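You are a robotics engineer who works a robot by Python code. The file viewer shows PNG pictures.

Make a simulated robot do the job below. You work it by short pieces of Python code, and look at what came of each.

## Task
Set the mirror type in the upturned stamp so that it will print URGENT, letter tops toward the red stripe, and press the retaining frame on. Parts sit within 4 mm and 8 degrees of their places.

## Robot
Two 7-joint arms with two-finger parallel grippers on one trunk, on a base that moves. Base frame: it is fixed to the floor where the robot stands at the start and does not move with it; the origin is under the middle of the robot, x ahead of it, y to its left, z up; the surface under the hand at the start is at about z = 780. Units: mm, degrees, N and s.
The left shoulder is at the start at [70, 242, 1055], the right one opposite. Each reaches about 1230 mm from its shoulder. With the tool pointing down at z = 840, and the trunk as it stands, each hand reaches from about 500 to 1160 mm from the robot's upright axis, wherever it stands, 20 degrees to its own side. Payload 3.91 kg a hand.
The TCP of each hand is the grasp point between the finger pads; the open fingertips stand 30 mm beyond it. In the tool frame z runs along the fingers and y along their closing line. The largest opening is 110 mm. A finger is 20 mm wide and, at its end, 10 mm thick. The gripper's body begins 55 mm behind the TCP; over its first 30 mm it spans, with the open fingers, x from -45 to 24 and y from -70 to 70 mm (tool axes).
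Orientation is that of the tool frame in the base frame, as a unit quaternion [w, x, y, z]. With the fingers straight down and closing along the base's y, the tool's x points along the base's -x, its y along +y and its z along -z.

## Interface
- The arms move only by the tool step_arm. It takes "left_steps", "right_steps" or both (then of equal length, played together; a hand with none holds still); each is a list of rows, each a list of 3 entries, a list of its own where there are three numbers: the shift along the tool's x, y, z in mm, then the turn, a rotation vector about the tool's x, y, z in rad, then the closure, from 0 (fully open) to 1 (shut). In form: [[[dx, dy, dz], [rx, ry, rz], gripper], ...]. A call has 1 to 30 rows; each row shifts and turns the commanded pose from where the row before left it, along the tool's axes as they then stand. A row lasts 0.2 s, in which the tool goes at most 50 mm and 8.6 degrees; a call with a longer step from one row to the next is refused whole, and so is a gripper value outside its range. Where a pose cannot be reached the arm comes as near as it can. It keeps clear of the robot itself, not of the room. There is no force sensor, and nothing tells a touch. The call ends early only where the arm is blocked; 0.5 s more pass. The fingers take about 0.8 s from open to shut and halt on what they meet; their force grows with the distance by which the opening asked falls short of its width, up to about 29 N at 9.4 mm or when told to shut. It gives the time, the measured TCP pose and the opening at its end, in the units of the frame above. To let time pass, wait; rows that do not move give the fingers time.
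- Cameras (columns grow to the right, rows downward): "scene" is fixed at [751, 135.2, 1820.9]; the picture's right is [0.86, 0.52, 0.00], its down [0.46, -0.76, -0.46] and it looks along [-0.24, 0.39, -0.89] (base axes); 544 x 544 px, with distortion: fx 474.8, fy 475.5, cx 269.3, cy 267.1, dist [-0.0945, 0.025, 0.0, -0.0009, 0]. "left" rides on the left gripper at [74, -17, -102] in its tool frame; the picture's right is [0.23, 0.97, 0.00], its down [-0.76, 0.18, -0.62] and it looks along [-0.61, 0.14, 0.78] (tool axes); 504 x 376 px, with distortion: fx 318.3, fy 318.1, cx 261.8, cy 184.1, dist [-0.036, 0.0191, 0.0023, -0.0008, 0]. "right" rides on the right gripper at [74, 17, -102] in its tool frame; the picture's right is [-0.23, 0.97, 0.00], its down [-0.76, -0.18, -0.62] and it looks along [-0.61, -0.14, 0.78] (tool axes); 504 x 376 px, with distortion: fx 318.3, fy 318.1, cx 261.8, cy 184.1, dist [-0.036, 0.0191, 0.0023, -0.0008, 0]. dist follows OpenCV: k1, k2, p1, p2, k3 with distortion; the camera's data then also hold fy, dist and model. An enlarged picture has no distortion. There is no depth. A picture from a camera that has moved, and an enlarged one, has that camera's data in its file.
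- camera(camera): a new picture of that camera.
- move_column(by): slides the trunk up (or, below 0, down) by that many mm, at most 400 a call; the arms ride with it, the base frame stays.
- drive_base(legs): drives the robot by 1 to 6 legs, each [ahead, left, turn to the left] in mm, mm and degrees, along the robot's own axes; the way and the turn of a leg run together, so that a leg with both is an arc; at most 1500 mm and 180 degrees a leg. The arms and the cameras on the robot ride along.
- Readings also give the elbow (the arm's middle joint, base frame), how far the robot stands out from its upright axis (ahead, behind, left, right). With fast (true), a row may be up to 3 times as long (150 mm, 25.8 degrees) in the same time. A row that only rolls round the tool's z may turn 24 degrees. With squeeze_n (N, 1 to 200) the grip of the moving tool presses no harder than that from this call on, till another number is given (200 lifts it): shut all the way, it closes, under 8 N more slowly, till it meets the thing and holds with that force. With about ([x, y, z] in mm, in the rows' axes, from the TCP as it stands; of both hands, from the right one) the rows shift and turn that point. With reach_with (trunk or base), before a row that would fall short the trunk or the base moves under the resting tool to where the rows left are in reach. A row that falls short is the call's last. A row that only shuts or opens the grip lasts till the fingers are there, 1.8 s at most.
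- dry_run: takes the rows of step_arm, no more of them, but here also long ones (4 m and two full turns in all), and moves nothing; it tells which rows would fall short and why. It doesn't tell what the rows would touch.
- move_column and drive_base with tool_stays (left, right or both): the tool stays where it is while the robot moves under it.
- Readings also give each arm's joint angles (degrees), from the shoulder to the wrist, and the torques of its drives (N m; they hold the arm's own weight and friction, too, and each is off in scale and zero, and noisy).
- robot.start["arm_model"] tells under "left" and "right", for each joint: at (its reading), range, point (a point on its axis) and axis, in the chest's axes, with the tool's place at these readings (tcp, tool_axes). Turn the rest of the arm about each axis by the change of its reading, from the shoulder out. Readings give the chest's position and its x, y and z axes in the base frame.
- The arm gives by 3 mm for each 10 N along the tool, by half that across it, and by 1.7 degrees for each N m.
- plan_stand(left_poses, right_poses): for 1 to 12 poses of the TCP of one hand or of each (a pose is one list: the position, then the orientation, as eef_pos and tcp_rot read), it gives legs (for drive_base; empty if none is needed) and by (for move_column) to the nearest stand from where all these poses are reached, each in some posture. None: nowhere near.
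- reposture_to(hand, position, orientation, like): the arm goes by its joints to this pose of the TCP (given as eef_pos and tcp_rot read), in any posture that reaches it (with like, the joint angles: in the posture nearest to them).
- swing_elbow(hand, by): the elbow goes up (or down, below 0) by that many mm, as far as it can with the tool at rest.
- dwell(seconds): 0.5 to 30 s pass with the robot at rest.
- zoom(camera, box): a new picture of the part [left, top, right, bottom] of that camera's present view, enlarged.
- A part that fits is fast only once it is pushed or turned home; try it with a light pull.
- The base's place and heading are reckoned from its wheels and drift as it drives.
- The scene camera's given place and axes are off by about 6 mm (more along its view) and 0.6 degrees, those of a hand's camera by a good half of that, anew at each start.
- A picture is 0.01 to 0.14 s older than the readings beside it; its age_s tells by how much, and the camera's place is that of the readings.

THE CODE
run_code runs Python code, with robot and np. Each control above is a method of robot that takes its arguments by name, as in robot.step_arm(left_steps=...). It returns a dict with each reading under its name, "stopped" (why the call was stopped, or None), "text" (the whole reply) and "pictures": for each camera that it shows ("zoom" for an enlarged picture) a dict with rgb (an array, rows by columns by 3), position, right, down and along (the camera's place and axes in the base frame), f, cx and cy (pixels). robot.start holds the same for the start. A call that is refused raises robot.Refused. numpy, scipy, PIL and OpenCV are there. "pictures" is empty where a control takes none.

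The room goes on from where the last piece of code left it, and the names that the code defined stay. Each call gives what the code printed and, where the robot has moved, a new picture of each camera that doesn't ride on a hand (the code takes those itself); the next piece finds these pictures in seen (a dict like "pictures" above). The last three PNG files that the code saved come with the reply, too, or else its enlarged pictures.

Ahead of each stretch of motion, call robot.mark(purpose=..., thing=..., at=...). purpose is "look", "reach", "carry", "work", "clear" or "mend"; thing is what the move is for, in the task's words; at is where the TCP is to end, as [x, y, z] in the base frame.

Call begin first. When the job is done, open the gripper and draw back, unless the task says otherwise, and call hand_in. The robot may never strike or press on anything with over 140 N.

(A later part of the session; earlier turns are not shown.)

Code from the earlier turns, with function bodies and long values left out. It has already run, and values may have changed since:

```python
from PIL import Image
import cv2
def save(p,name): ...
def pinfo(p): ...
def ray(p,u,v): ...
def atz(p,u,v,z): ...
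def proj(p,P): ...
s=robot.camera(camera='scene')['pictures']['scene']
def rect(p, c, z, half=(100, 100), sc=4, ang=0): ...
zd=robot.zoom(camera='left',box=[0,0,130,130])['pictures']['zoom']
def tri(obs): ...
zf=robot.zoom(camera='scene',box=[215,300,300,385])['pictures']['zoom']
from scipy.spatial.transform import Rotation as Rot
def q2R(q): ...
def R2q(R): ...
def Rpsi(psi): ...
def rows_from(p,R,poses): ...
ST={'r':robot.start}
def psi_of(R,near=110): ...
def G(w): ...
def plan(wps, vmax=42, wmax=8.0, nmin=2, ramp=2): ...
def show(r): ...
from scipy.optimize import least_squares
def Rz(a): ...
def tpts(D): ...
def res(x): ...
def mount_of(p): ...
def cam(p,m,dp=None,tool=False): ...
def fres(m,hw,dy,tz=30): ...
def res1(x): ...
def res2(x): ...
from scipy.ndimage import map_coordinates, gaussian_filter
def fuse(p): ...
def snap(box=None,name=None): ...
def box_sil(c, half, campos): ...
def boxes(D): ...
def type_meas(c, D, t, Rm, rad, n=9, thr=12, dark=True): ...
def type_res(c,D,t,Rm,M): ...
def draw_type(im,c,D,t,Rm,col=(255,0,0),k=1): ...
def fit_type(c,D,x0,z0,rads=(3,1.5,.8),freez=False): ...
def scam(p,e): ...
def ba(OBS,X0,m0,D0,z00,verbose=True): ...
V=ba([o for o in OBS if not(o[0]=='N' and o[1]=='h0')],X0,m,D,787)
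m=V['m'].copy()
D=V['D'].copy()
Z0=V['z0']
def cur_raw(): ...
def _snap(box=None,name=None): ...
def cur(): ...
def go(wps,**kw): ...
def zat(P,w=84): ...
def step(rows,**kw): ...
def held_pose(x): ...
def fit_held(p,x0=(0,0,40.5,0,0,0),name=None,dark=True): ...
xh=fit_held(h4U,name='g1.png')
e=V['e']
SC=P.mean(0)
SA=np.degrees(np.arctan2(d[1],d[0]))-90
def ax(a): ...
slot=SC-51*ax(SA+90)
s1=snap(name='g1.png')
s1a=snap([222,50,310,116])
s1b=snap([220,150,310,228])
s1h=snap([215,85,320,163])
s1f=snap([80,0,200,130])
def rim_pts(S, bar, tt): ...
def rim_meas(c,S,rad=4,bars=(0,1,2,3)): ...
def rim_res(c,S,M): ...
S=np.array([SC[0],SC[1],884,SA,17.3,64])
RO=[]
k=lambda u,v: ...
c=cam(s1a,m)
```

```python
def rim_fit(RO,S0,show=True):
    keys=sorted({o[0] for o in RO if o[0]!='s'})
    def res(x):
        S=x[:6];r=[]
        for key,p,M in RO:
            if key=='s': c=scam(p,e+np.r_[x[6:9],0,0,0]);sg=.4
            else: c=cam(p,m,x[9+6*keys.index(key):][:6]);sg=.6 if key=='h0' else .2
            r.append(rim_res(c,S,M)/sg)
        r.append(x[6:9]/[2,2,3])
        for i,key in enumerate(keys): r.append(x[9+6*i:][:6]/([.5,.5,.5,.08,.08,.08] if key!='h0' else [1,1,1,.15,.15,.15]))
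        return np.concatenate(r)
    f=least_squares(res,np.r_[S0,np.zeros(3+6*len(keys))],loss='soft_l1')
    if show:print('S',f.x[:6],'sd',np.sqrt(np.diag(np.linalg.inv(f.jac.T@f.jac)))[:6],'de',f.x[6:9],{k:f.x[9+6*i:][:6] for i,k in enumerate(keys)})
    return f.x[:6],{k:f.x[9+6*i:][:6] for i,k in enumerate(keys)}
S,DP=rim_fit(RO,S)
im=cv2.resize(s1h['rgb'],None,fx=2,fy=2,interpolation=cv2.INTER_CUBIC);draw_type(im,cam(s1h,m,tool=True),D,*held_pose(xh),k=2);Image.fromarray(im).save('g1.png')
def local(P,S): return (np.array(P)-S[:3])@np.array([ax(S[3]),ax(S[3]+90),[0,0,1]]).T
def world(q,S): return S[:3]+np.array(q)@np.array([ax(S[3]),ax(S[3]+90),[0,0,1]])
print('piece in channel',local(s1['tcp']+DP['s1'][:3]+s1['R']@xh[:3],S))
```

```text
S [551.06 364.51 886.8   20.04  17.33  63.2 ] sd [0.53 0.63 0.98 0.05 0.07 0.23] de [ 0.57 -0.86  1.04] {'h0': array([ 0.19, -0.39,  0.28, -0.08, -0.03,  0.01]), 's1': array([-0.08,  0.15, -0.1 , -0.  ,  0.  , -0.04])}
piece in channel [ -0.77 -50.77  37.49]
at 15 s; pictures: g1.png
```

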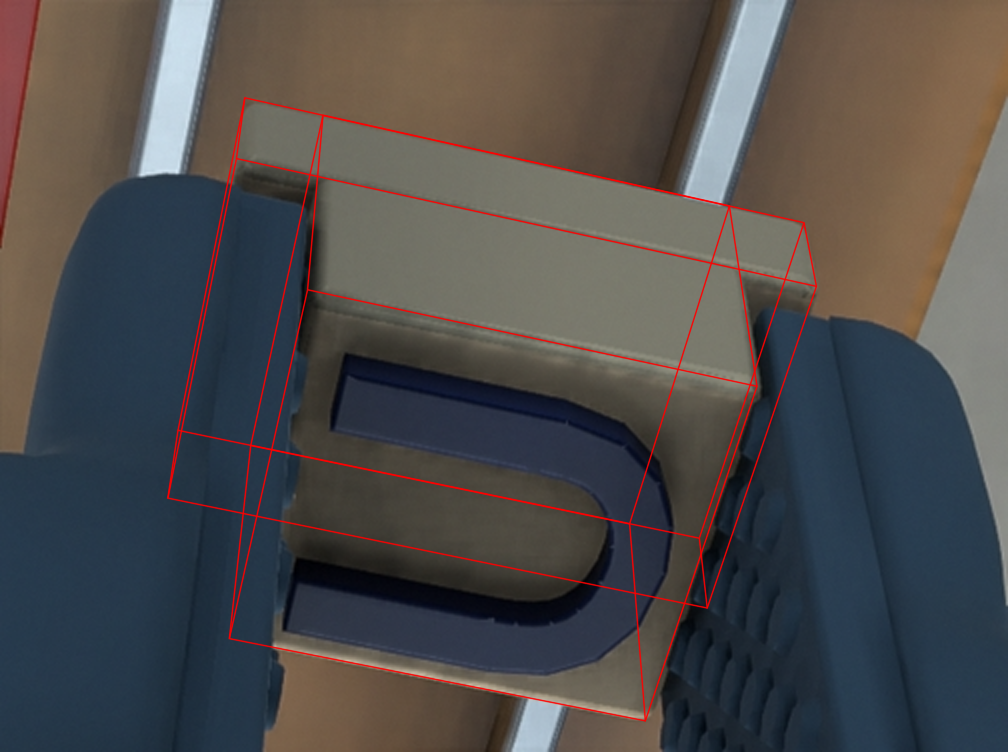

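```python
def tcp_for(q,S,xh,dpsi=180):
    ps=S[3]+dpsi;return world(q,S)-Rpsi(ps)@xh[:3],ps
tp,ps=tcp_for([0,-48.5,4],S,xh)
r=go([(tp,ps,1)],vmax=20)
s2a=snap([210,62,330,152]);s2b=snap([220,150,310,228])
Image.fromarray(s2a['rgb']).resize((1260,940),Image.BICUBIC).save('g1.png')
for p in (s2a,s2b):
    c=cam(p,m);M=rim_meas(c,S,4);RO.append(('s2',p,M))
    print([(b,len([o for o in M if o[0]==b]),np.round(rim_res(c,S,[o for o in M if o[0]==b]).mean(),2)) for b in range(4) if any(o[0]==b for o in M)])
S,DP=rim_fit(RO,S)
Rr=Rot.from_rotvec(np.radians(DP['s2'][3:])).as_matrix()@s2a['R']
print('piece in channel',local(s2a['tcp']+DP['s2'][:3]+Rr@xh[:3],S),psi_of(Rr,200)-S[3])
```

```text
t 15.7 pos [565.9 319.  929.8] psi 199.79 z-axis deg [-0.22  0.29] w 21.3 stopped None
   joints [-23.7, 136.1, 17.1, 131.4, 116.0, -54.2, 159.8] tq [25.64, 24.76, 9.97, -6.91, -0.23, 0.16, 0.33] elbow [261.1, 608.0, 1406.0] chest [9.8, 1.6, 1055.6]
   target [567.51 318.69 931.51] eef-t [-1.61  0.31 -1.71] cam-t [-0.3   0.12 -0.08] fused psi 199.79 tilt [-0.12  0.24]
[]
[(1, 25, np.float64(0.15))]
S [551.12 364.54 886.77  20.05  17.33  63.21] sd [0.45 0.62 0.97 0.05 0.07 0.23] de [ 0.64 -0.83  1.01] {'h0': array([ 0.21, -0.37,  0.28, -0.08, -0.03,  0.01]), 's1': array([-0.02,  0.17, -0.11, -0.  , -0.  , -0.04]), 's2': array([-0.07, -0.03,  0.02, -0.  ,  0.  , -0.01])}
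piece in channel [ -1.   -47.79   3.16] 179.72618027716945
at 16 s; pictures: scene, g1.png
```

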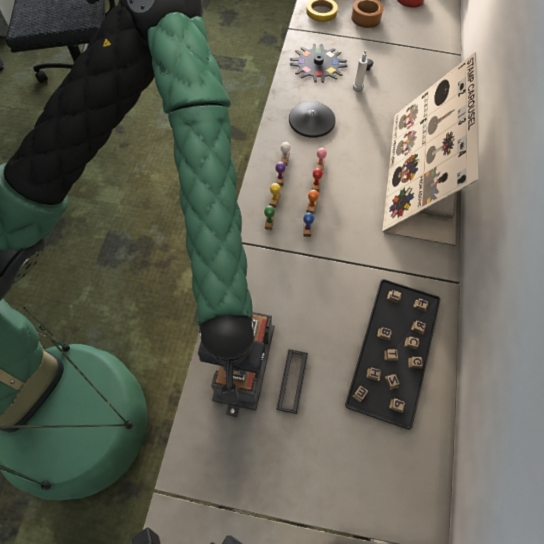

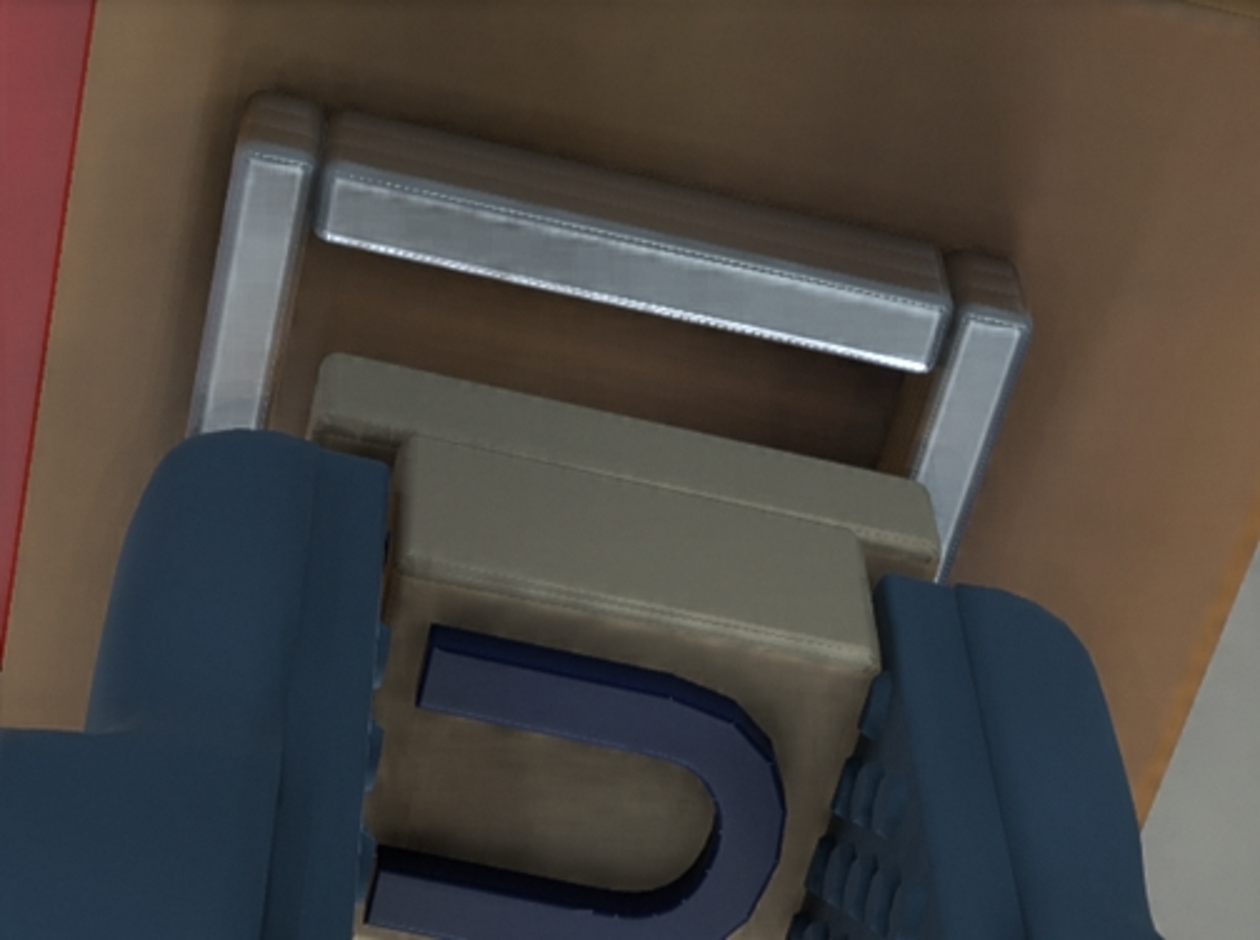

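```python
import inspect
def rim_meas(c,S,rad=4,bars=(0,1,2,3),tmin=105):
    img=gaussian_filter(c['rgb'].astype(float),(0.7,0.7,0));ch=img[...,2];out=[]
    for bar in bars:
        for tt in (np.linspace(-.99,.99,120) if bar<2 else np.linspace(-.75,.75,12)):
            P,nr=rim_pts(S,bar,tt);ss=np.arange(-rad,rad,.04);q=proj(c,P+ss[:,None]*nr)
            if q.min()<2 or q[:,0].max()>ch.shape[1]-3 or q[:,1].max()>ch.shape[0]-3:continue
            v=map_coordinates(ch,[q[:,1],q[:,0]],order=1);rr=map_coordinates(img[...,0],[q[:,1],q[:,0]],order=1)
            top=np.percentile(v,80)
            if top<tmin:continue
            th=top-0.3*(top-np.percentile(v,10));idx=np.where(v>th)[0]
            if idx[0]==0 or idx[-1]==len(v)-1 or idx[-1]-idx[0]+1>len(idx)+(8 if bar>1 else 0):continue
            w=ss[idx[-1]]-ss[idx[0]]
            if not (2.2<w<3.1 if bar<2 else 2.4<w<4.2) or not 0.7*v[idx].mean()<rr[idx].mean()<1.05*v[idx].mean():continue
            mid=(ss[idx[0]]+ss[idx[-1]])/2
            out.append((bar,tt,proj(c,P+mid*nr)[0],w))
    return out
RO=[o for o in RO if o[0]!='s2']
for p in (s2a,s2b):
    c=cam(p,m);M=rim_meas(c,S,3.2);RO.append(('s2',p,M))
    print([(b,len([o for o in M if o[0]==b]),np.round(np.mean([o[3] for o in M if o[0]==b]),2),np.round(rim_res(c,S,[o for o in M if o[0]==b]).mean(),2)) for b in range(4) if any(o[0]==b for o in M)])
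S,DP=rim_fit(RO,S)
Rr=Rot.from_rotvec(np.radians(DP['s2'][3:])).as_matrix()@s2a['R']
print('piece in channel',local(s2a['tcp']+DP['s2'][:3]+Rr@xh[:3],S),psi_of(Rr,200)-S[3])
c=cam(s2a,m,DP['s2'])
for nm,pp in dict(lo=[(234,150),(187,432)],li=[(318,165),(268,428)],ri=[(953,315),(912,475)],ro=[(1035,322),(945,580)],ei=[(317,240),(930,377)],eo=[(330,163),(950,294)]).items():
    print(nm,[local(atz(c,*k(*q),S[2]-.3),S)[:2] for q in pp])
print('outer end foot',[local(atz(c,*k(*q),S[2]-7),S)[:2] for q in [(345,111),(930,243)]],'inner right foot',[local(atz(c,*k(*q),S[2]-7),S)[:2] for q in [(905,378),(877,468)]])
```

```text
[(0, 9, np.float64(2.65), np.float64(0.24)), (1, 5, np.float64(2.72), np.float64(0.08)), (2, 12, np.float64(3.58), np.float64(-0.1))]
[(1, 48, np.float64(2.6), np.float64(0.07))]
S [551.27 364.36 887.19  20.05  17.33  63.18] sd [0.43 0.53 0.84 0.05 0.07 0.23] de [ 0.71 -0.92  1.06] {'h0': array([ 0.31, -0.49,  0.38, -0.11, -0.05,  0.02]), 's1': array([ 0.07,  0.08,  0.07, -0.  , -0.  , -0.03]), 's2': array([-0.2 ,  0.09, -0.2 , -0.  , -0.  , -0.02])}
piece in channel [ -1.14 -47.41   2.51] 179.7214118348539
lo [array([ 19.26, -64.54]), array([ 19.2 , -50.34])]
li [array([ 15.37, -64.72]), array([ 15.39, -51.43])]
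ri [array([-15.33, -64.36]), array([-15.84, -56.06])]
ro [array([-19.24, -64.9 ]), array([-19.12, -50.98])]
ei [array([ 14.77, -61.21]), array([-15.19, -61.13])]
eo [array([ 14.85, -64.93]), array([-14.88, -65.32])]
outer end foot [array([ 14.47, -64.99]), array([-14.62, -65.03])] inner right foot [array([-15.47, -58.06]), array([-15.49, -53.07])]
at 16 s; pictures: none, as the robot has not moved
```

```python
def where(xh,box=(210,62,330,152),name='g1.png',dpsi=180):
    # pose of the held type in the channel from the rim seen now (S held fixed, this view's pose free)
    ps=[snap(box),snap([220,150,310,228])]
    Ms=[rim_meas(cam(p,m),S,3.4) for p in ps]
    def res(dp): return np.concatenate([rim_res(cam(p,m,dp),S,M)/.15 for p,M in zip(ps,Ms)]+[dp/[.5,.5,.5,.08,.08,.08]])
    f=least_squares(res,np.zeros(6),loss='soft_l1');dp=f.x;p=ps[0]
    Rr=Rot.from_rotvec(np.radians(dp[3:])).as_matrix()@p['R'];q=local(p['tcp']+dp[:3]+Rr@xh[:3],S)
    print('n',[[sum(o[0]==b for o in M) for b in range(4)] for M in Ms],'dp',dp,'\n piece in channel',q,'yaw err %.2f'%(psi_of(Rr,S[3]+dpsi)-S[3]-dpsi),'tilt',np.degrees(Rr[:2,2]))
    if name:Image.fromarray(p['rgb']).resize((1260,940),Image.BICUBIC).save(name)
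    return q,Rr,p,dp
def nudge(dq,Rr,n=1,dyaw=0,g=1.0,**kw):
    d=Rr.T@(np.array(dq)@np.array([ax(S[3]),ax(S[3]+90),[0,0,1]]))
    return [[(d/n).tolist(),[0,0,-np.radians(dyaw)/n],g] for _ in range(n)]
r=step(nudge([1.15,-0.8,-0.8],Rr,1,0.28))
q,Rr,p,dp=where(xh)
```

```text
t 16.3 pos [568.2 316.4 927.7] psi 200.36 z-axis deg [-0.28  0.2 ] w 21.3 stopped None
   joints [-24.1, 136.4, 17.2, 131.2, 116.1, -54.0, 160.2] tq [26.26, 23.69, 9.79, -7.25, -0.27, 0.17, 0.22] elbow [265.4, 608.3, 1406.6] chest [9.8, 1.6, 1055.6]
n [[4, 6, 6, 0], [0, 44, 0, 0]] dp [-0.53  1.17 -0.99 -0.   -0.01 -0.1 ] 
 piece in channel [  0.13 -48.54  -0.53] yaw err 0.22 tilt [-0.16  0.23]
at 16 s; pictures: scene, g1.png
```

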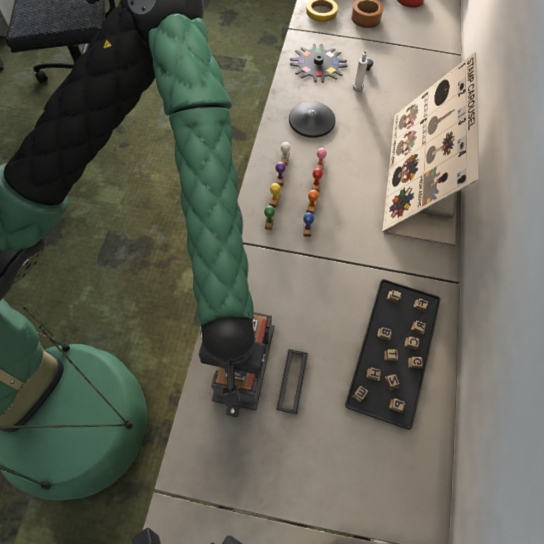

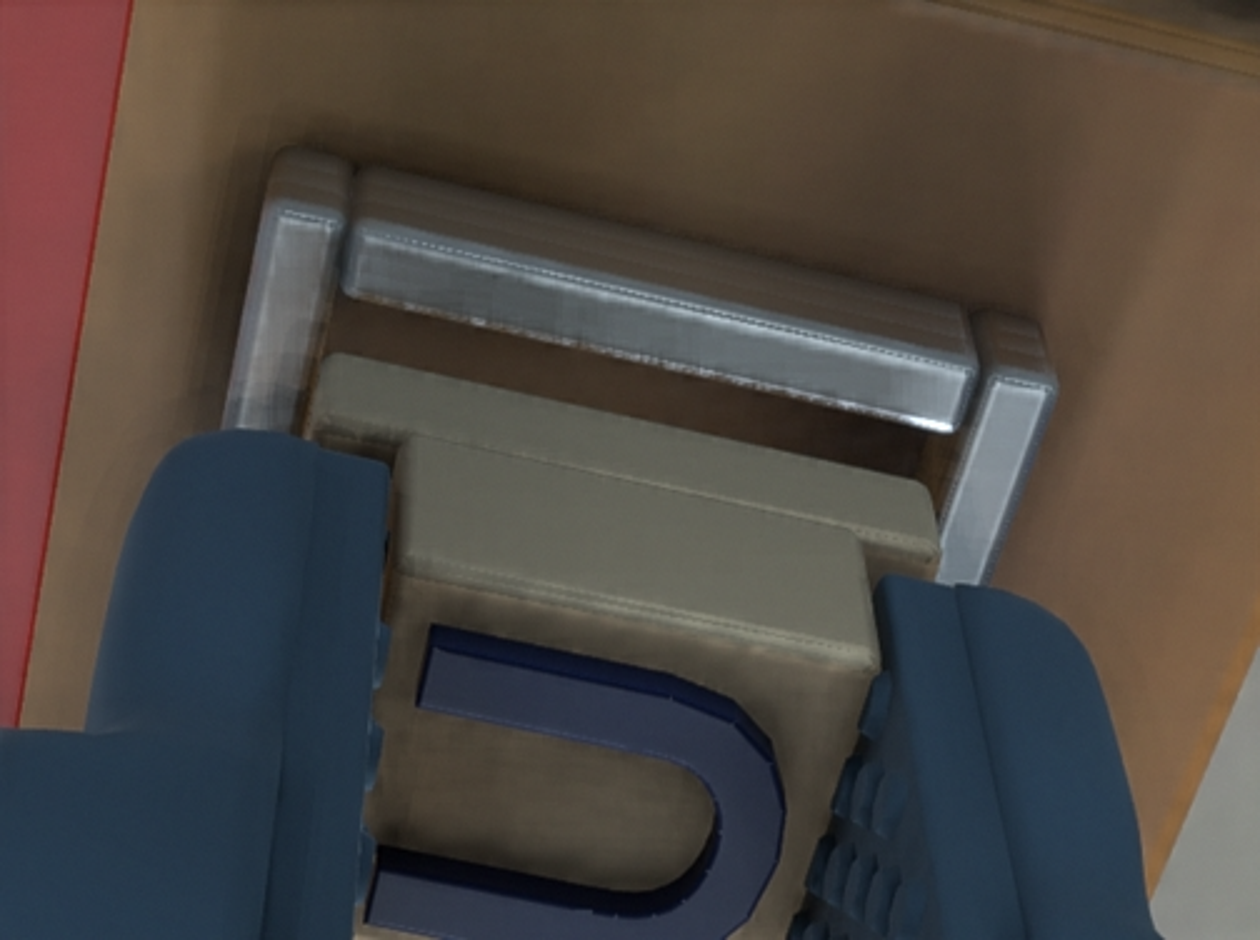

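```python
r=step(nudge([-0.1,0,-5.0],Rr,2,-0.1))
q,Rr,p,dp=where(xh)
```

```text
t 17.0 pos [568.2 318.6 927.8] psi 200.36 z-axis deg [-0.03  0.16] w 21.3 stopped None
   joints [-24.2, 136.3, 17.0, 131.2, 115.8, -53.7, 160.2] tq [23.08, 23.33, 8.23, -6.84, -0.31, 0.18, 0.26] elbow [266.5, 607.3, 1404.5] chest [9.0, 1.4, 1055.8]
n [[0, 7, 6, 0], [0, 41, 0, 0]] dp [ 0.26  0.36 -0.01 -0.01 -0.01 -0.08] 
 piece in channel [  0.92 -48.39  -0.47] yaw err 0.23 tilt [0.05 0.09]
at 17 s; pictures: scene, g1.png
```

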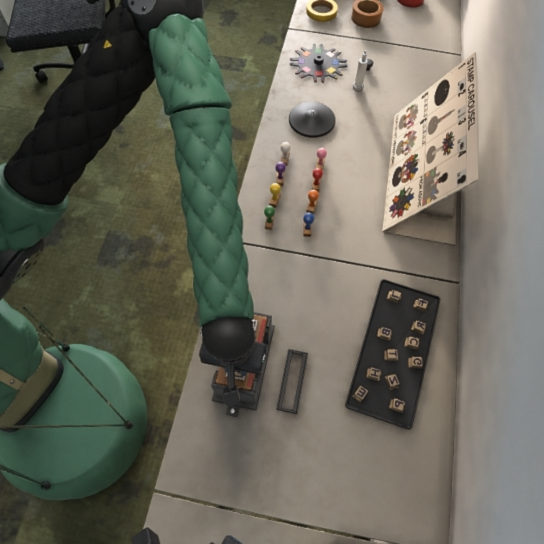

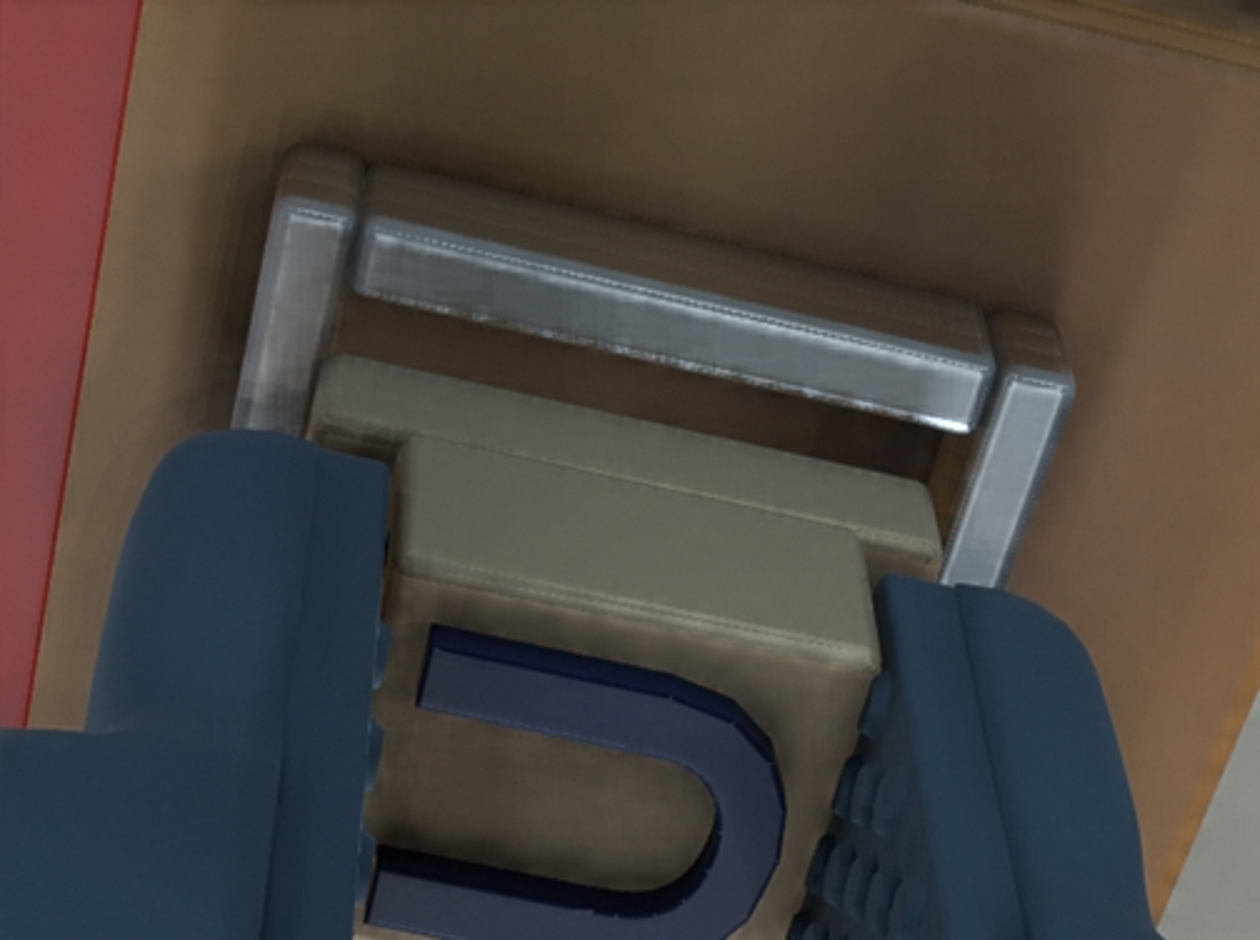

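```python
robot.mark(purpose='mend',thing='type U',at=[568,317,921])
r=step(nudge([-0.3,0,2.3],Rr,1)+nudge([-1.0,0,0],Rr,3))
q,Rr,p,dp=where(xh)
```

```text
t 17.9 pos [567.3 319.  927.6] psi 200.36 z-axis deg [-0.19  0.13] w 21.3 stopped None
   joints [-24.1, 136.3, 17.0, 131.3, 115.9, -53.8, 160.3] tq [26.08, 23.74, 9.92, -6.85, -0.18, 0.08, 0.32] elbow [264.6, 609.8, 1404.5] chest [9.7, 1.7, 1055.6]
n [[0, 5, 1, 0], [0, 45, 0, 0]] dp [ 0.26  0.25 -0.03 -0.01 -0.01 -0.07] 
 piece in channel [ -0.21 -48.4   -0.8 ] yaw err 0.25 tilt [-0.17  0.11]
at 18 s; pictures: scene, g1.png
```

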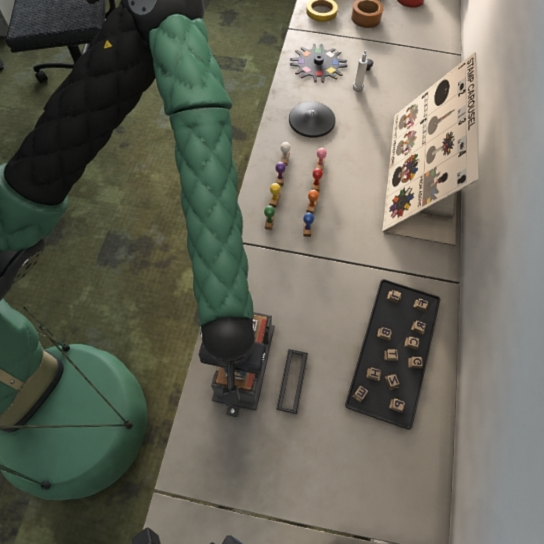

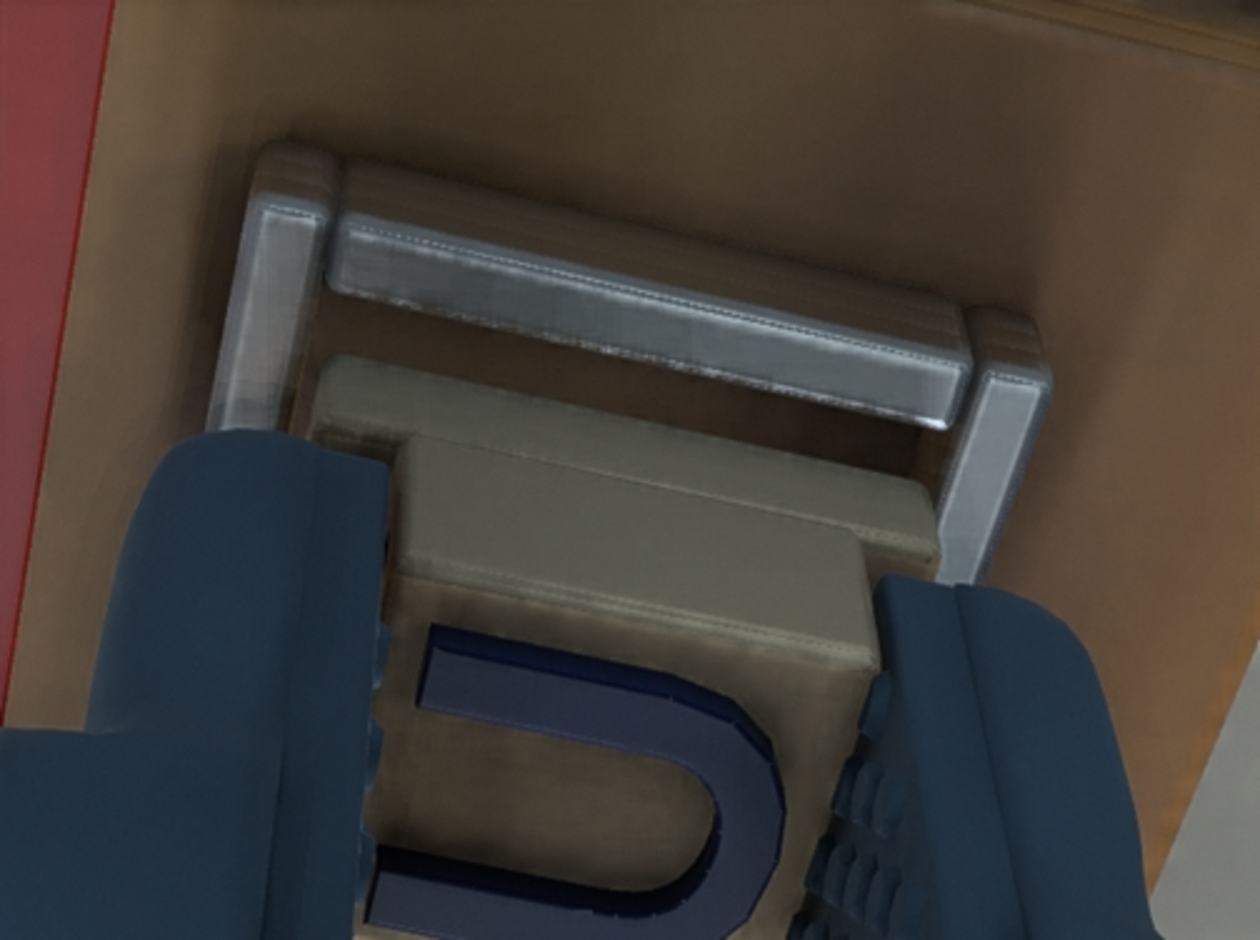

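```python
robot.mark(purpose='carry',thing='type U',at=[568,317,921])
r=step(nudge([-0.15,0,-3],Rr,2))
q,Rr,p,dp=where(xh)
```

```text
t 18.8 pos [567.1 318.9 924. ] psi 200.36 z-axis deg [-0.19  0.13] w 21.3 stopped None
   joints [-24.3, 136.4, 16.9, 131.4, 115.6, -53.5, 160.5] tq [26.44, 24.68, 9.94, -6.69, -0.07, 0.13, 0.31] elbow [268.9, 610.2, 1404.5] chest [9.7, 1.7, 1055.6]
n [[4, 7, 5, 0], [0, 41, 0, 0]] dp [-0.26  0.65 -1.04 -0.   -0.   -0.1 ] 
 piece in channel [ -0.49 -47.51  -4.47] yaw err 0.22 tilt [-0.11  0.15]
at 19 s; pictures: scene, g1.png
```

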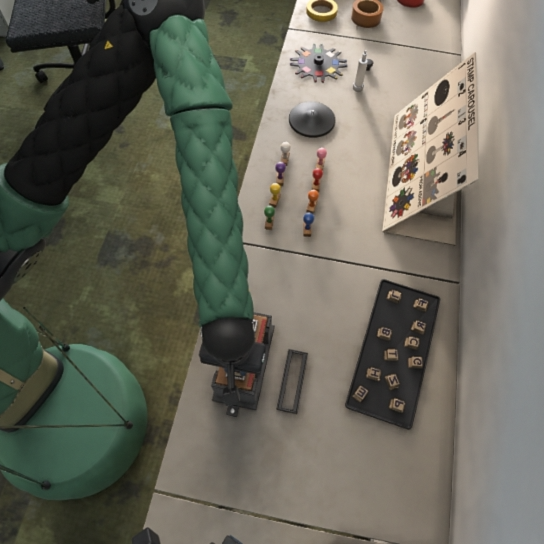

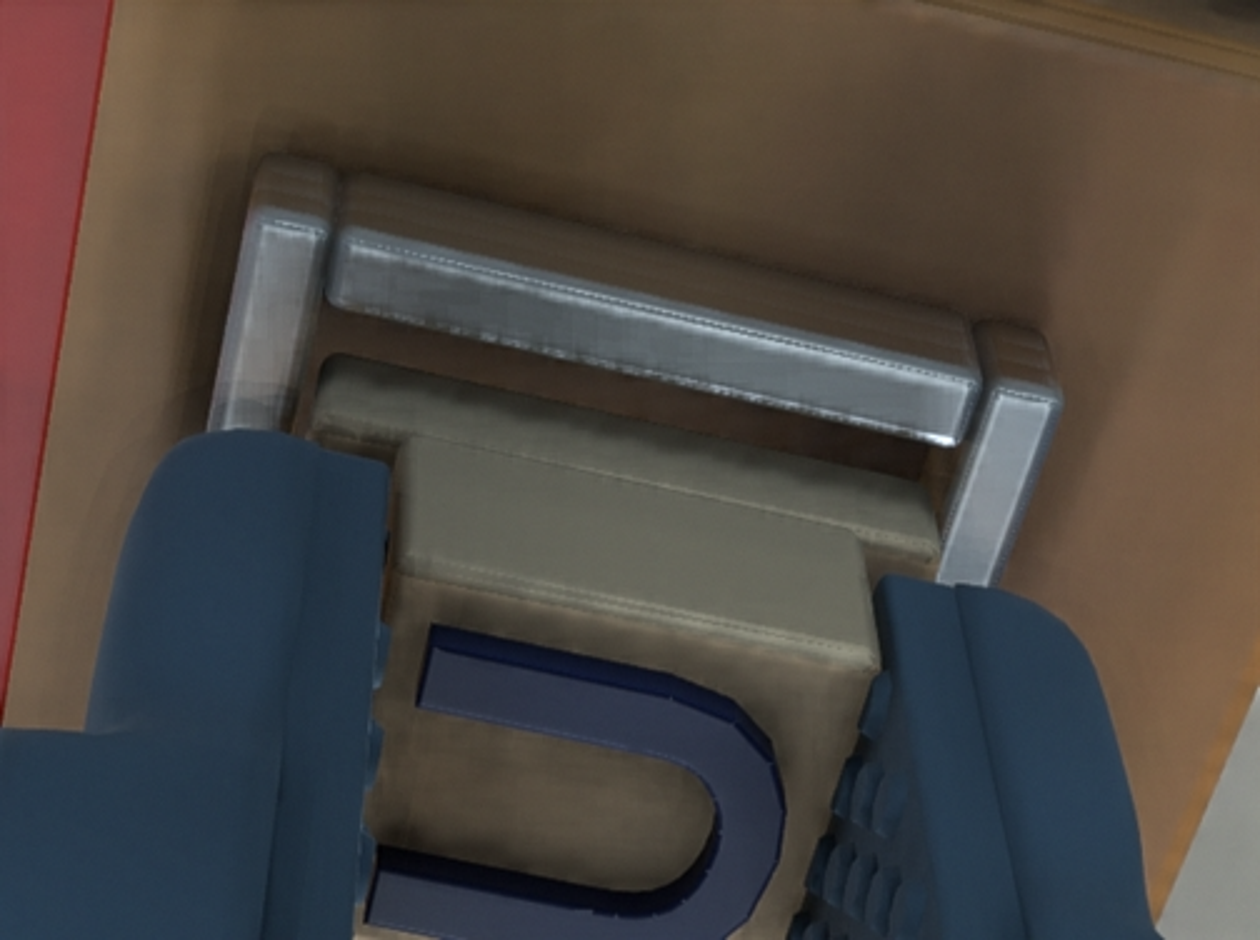

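```python
r=step(nudge([0.1,-3.2,-2.0],Rr,2)+nudge([0,-1.1,-1.0],Rr,1))
q,Rr,p,dp=where(xh)
```

```text
t 19.8 pos [568.5 315.4 921.3] psi 200.20 z-axis deg [-0.28  0.2 ] w 21.3 stopped None
   joints [-25.1, 136.9, 17.3, 131.2, 115.6, -53.2, 160.8] tq [25.16, 24.25, 10.78, -7.34, 0.02, 0.74, 0.31] elbow [274.5, 604.8, 1405.3] chest [9.3, 1.9, 1055.6]
n [[1, 2, 2, 0], [0, 38, 0, 0]] dp [-0.1   1.73 -0.11  0.   -0.   -0.02] 
 piece in channel [ -0.04 -50.49  -7.08] yaw err 0.13 tilt [-0.27  0.22]
at 20 s; pictures: scene, g1.png
```

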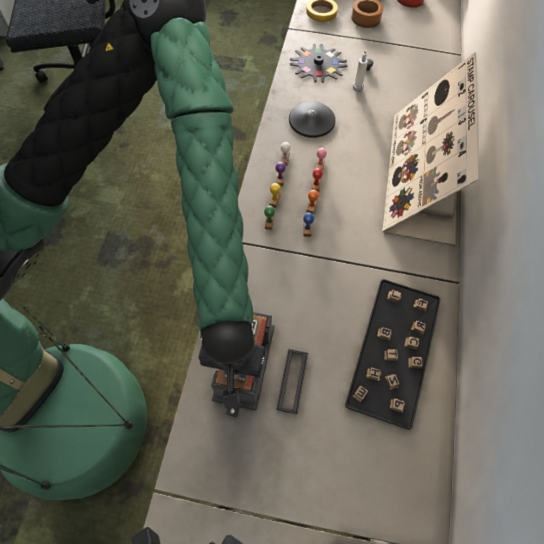

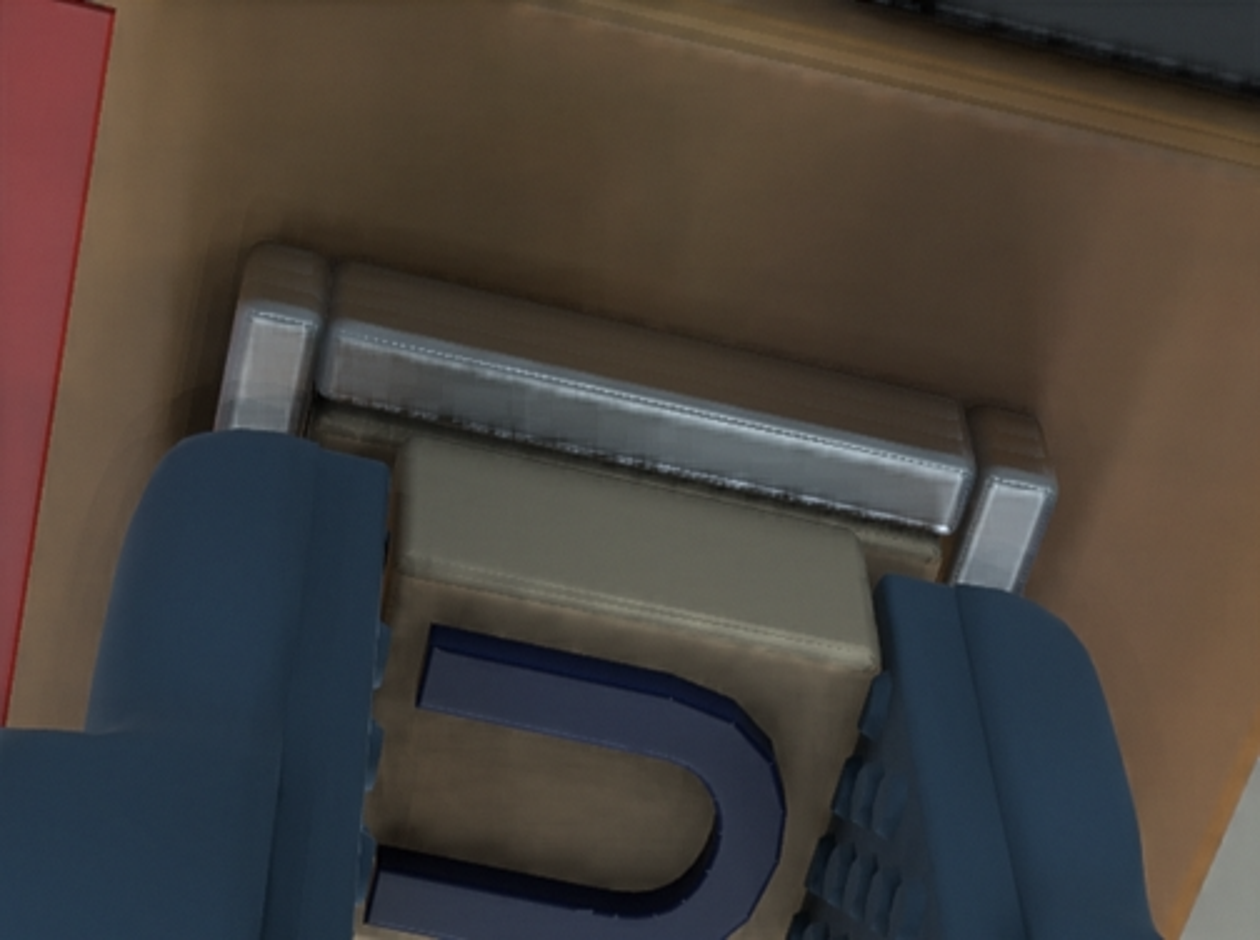

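```python
sc_=scam(s,e);w1=atz(sc_,459,283,781);w2=atz(sc_,453,500,781);d=(w2-w1)/np.linalg.norm(w2-w1);nw=np.array([d[1],-d[0]])
XP={n:V['X'][n].copy() for n in V['X']}
print({n:round((XP[n][:2]-w1[:2])@nw) for n in 'RG'})
robot.mark(purpose='clear',thing='type U',at=[568,316,960])
r=step([[[0,0,0],[0,0,0],G(36)]])
pU=snap([210,62,330,152],'g1.png')
p0_,_=cur()
gp=np.array([XP['R'][0],XP['R'][1],Z0+41.2])
robot.mark(purpose='reach',thing='type R',at=gp.tolist())
r=go([(p0_+[0,0,28],200,G(36)),((625,385,985),155,G(36)),((790,580,945),45,G(36)),(gp+[-3,-3,55],XP['R'][2]+1,G(36)),(gp,XP['R'][2],G(36))],ramp=3)
def look_type(n,name='g2.png'):
    p=zat([XP[n][0],XP[n][1],Z0+12],130);save(p,name)
    x,k_,e_,M=fit_type(cam(p,m),D,XP[n],Z0,rads=(3,2,1,.6),freez=True);t=p['R'].T@(np.array([x[0],x[1],x[3]])-p['tcp'])
    dy=(x[2]-psi_of(p['R'],x[2])+90)%180-90
    print(n,x,k_,round(e_,3),'in tool',t,'dyaw',dy);return t,dy
t,dy=look_type('R')
```

```text
{'R': 97, 'G': 100}
t 20.6 pos [568.7 313.9 921.6] psi 200.11 z-axis deg [0.13 0.19] w 36.2 stopped None
   joints [-25.0, 136.9, 17.2, 131.5, 115.2, -52.8, 161.1] tq [26.68, 23.35, 9.81, -6.9, -0.2, 0.16, 0.3] elbow [271.0, 603.0, 1407.4] chest [9.6, 1.7, 1055.6]
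t 27.5 pos [853.6 646.2 825.1] psi 8.92 z-axis deg [-0.4  -0.11] w 36.2 stopped None
   joints [-59.1, 126.3, 34.1, 74.8, 116.7, -67.3, -74.1] tq [40.07, 21.91, 13.27, -7.73, -0.08, 0.0, 0.3] elbow [375.4, 669.7, 1203.1] chest [9.9, 3.3, 1054.3]
   target [854.33 644.31 825.87] eef-t [-0.73  1.89 -0.77] cam-t [-0.46  1.63 -1.54] fused psi 8.98 tilt [-0.41 -0.07]
R [854.74 644.13   9.07 784.37] 58 0.093 in tool [-2.07  0.98 40.34] dyaw 0.08888608991436797
at 28 s; pictures: scene, g1.png, g2.png
```

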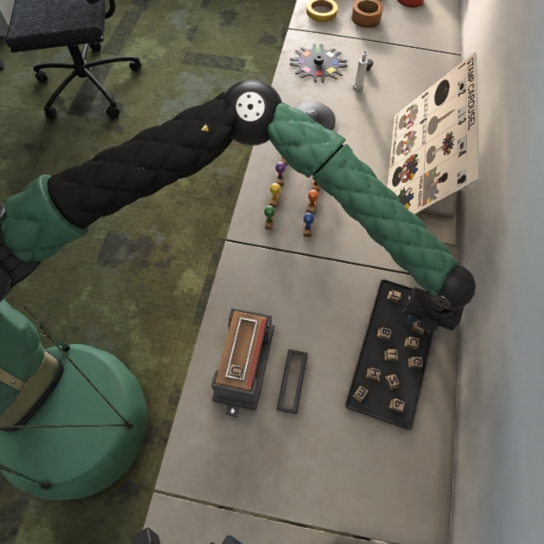

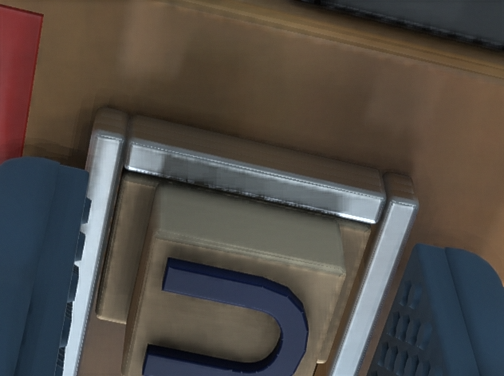

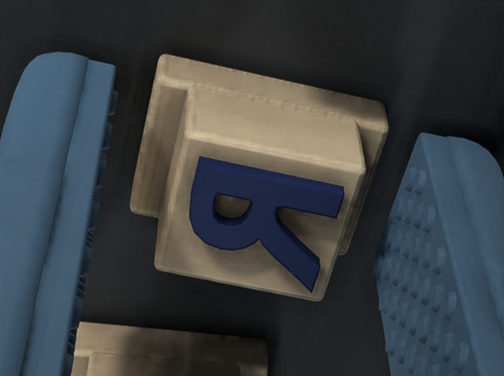

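```python
def grip(t,dy):
    r=step([[[t[0],t[1],t[2]-40.7],[0,0,-np.radians(dy)],G(30)],[[0,0,0],[0,0,0],1.0]],squeeze_n=15)
    p=snap([200,80,330,177]);return fit_held(p,name='g1.png'),p
xh,hp=grip(t,dy)
```

```text
t 28.6 pos [854.7 643.6 825.1] psi 9.08 z-axis deg [-0.15 -0.17] w 21.3 stopped None
   joints [-59.2, 126.4, 34.2, 75.0, 116.7, -67.0, -73.9] tq [39.59, 21.62, 12.58, -7.16, -0.13, 0.08, 0.34] elbow [374.8, 665.9, 1197.8] chest [9.8, 3.2, 1054.3]
held [ 0.63 -0.26 41.07 -0.39  0.57 -0.17] 68 0.062138504426547315 sd [0.12 0.06 0.36 0.42 0.56 0.23]
at 29 s; pictures: scene, g1.png
```

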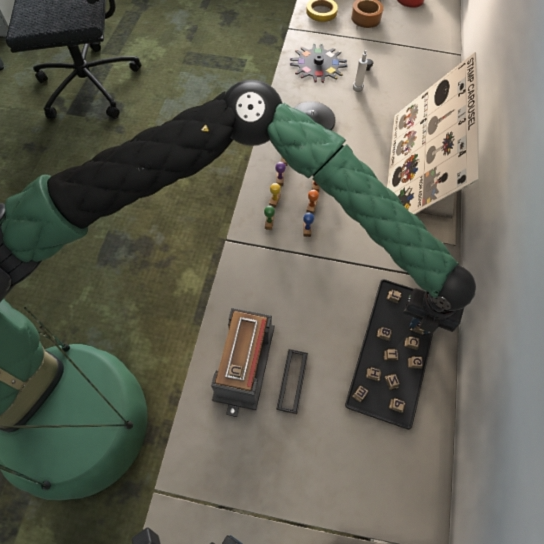

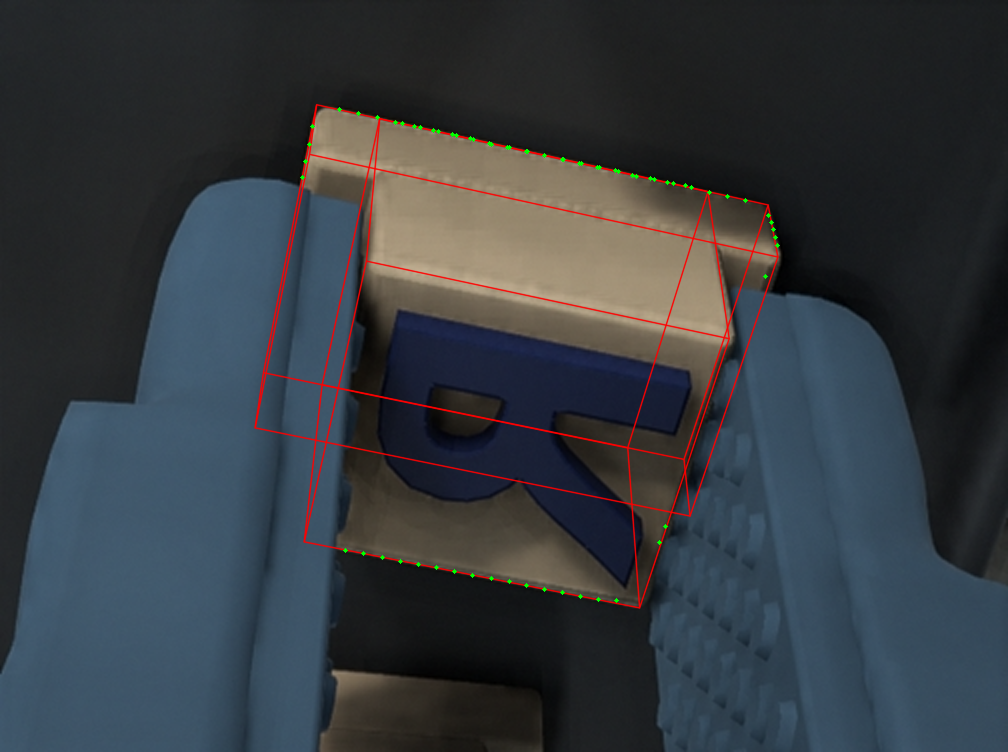

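```python
def carry(n,along,xh,dpsi=180,off=5,mid=None):
    p0_,R0_=cur();ps0=psi_of(R0_,ST['psi']);tp,ps=tcp_for([0,along+off,4.5],S,xh,dpsi)
    robot.mark(purpose='carry',thing='type '+n,at=tcp_for([0,along,-7],S,xh,dpsi)[0].tolist())
    f=lambda a:ps0+(ps-ps0)*a
    d=tp-p0_;d[2]=0
    wps=[(p0_+[0,0,36]+d*.003,f(.003),1),(np.r_[(p0_+d*.2)[:2],945],f(.24),1),(np.r_[(p0_+d*.62)[:2],990],f(.68),1),(tp-d*.012+[0,0,30],f(.99),1),(tp,ps,1)]
    return go(wps,ramp=3)
r=carry('R',-31.3,xh)
q,Rr,p,dp=where(xh,box=(195,25,355,145))
```

```text
t 35.6 pos [559.4 341.1 930.6] psi 199.95 z-axis deg [-0.13 -0.19] w 21.5 stopped None
   joints [-20.6, 135.9, 12.7, 131.7, 117.1, -53.3, 156.4] tq [25.08, 25.92, 9.91, -7.17, -0.25, 0.19, 0.3] elbow [244.5, 612.7, 1411.6] chest [9.5, 1.5, 1053.0]
   target [559.82 340.15 932.77] eef-t [-0.42  0.95 -2.17] cam-t [ 1.4  -0.02 -2.65] fused psi 199.93 tilt [-0.12 -0.17]
n [[29, 28, 10, 0], [0, 46, 0, 0]] dp [-0.56  0.54 -0.49  0.01 -0.   -0.06] 
 piece in channel [  0.15 -25.41   1.61] yaw err -0.18 tilt [-0.12 -0.16]
at 36 s; pictures: scene, g1.png
```

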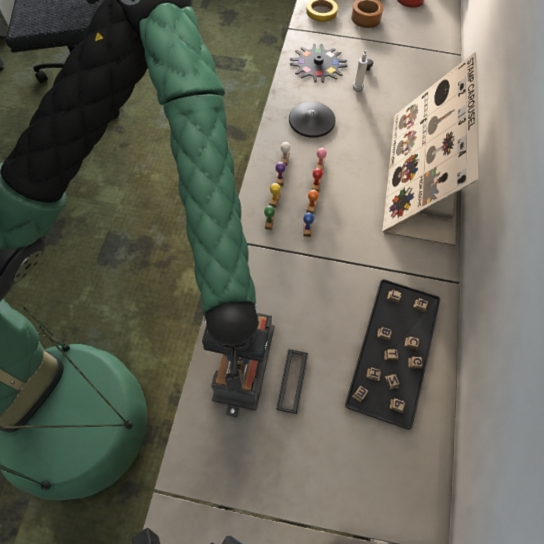

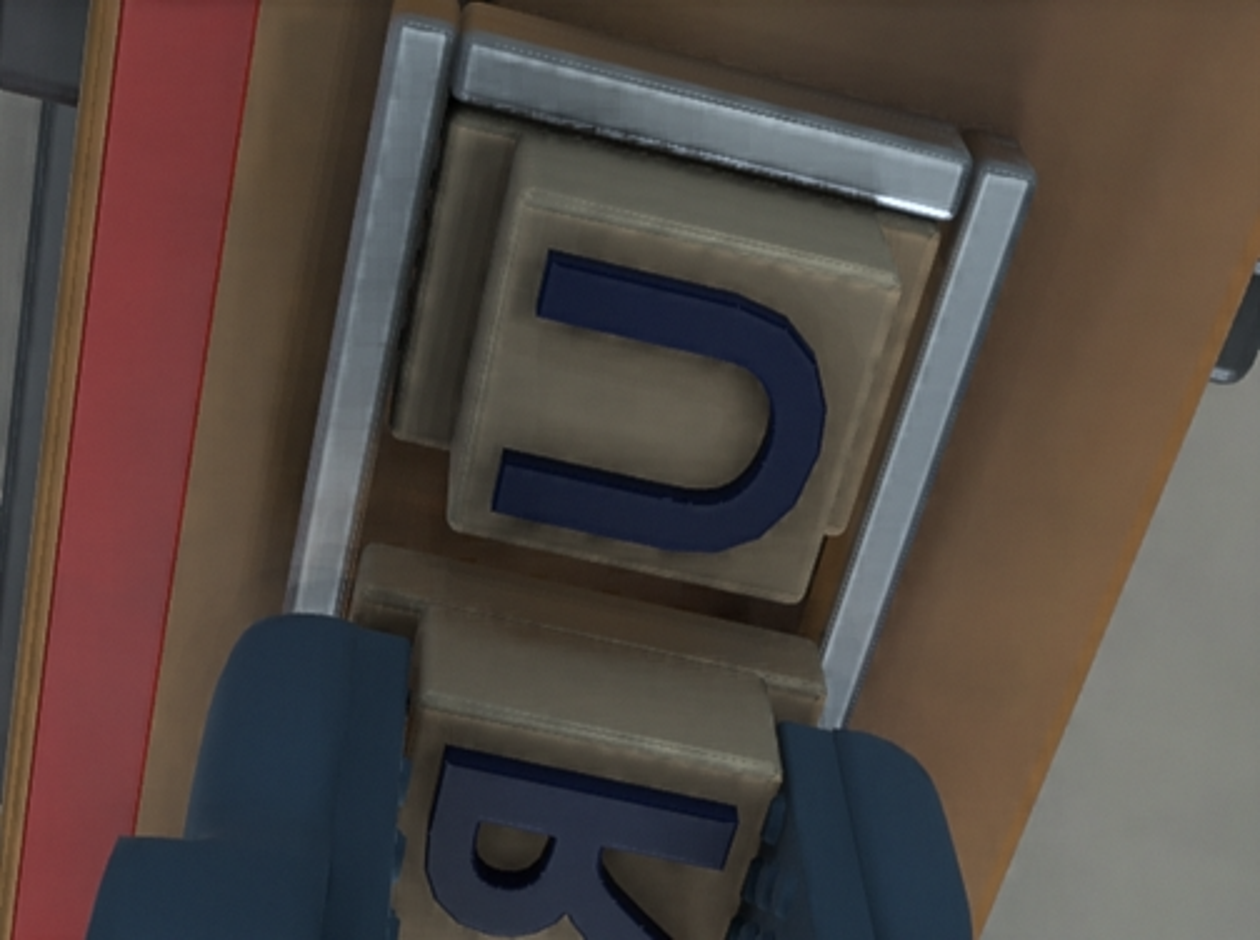

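```python
def glyph(p):
    a=gaussian_filter(p['rgb'].astype(float),(1,1,0));mk=((a[...,2]>a[...,1]*1.25)&(a[...,2]>a[...,0]*1.2)&(a[...,0]>a[...,1]*.8)).astype(np.uint8)
    n,lab,st,ce=cv2.connectedComponentsWithStats(mk)
    c=[i for i in range(1,n) if st[i,4]>1500 and 150<ce[i][1]<290 and 180<ce[i][0]<340];i=max(c,key=lambda i:st[i,4]);return ce[i],st[i]
def slip(hp):
    p=snap([200,80,330,177]);a,b=glyph(hp),glyph(p);print('slip mm',(b[0]-a[0])/8.7,a[1],b[1])
slip(hp)
r=step(nudge([-0.25,0,-5.5],Rr,3,0.1))
q,Rr,p,dp=where(xh,box=(195,25,355,145))
```

```text
slip mm [2.4  0.08] [ 189  156  156  136 4650] [ 190  156  155  135 8072]
t 36.5 pos [558.7 338.5 925.8] psi 199.95 z-axis deg [-0.13 -0.19] w 21.5 stopped None
   joints [-21.1, 136.1, 12.7, 131.8, 116.7, -52.7, 156.8] tq [24.8, 25.9, 10.08, -6.9, -0.22, 0.19, 0.3] elbow [246.2, 610.6, 1408.5] chest [9.4, 1.8, 1053.0]
n [[8, 29, 8, 0], [0, 42, 0, 0]] dp [-0.4   1.63 -0.5  -0.   -0.01 -0.1 ] 
 piece in channel [ -0.28 -25.61  -3.55] yaw err -0.16 tilt [-0.08 -0.1 ]
at 37 s; pictures: scene, g1.png
```

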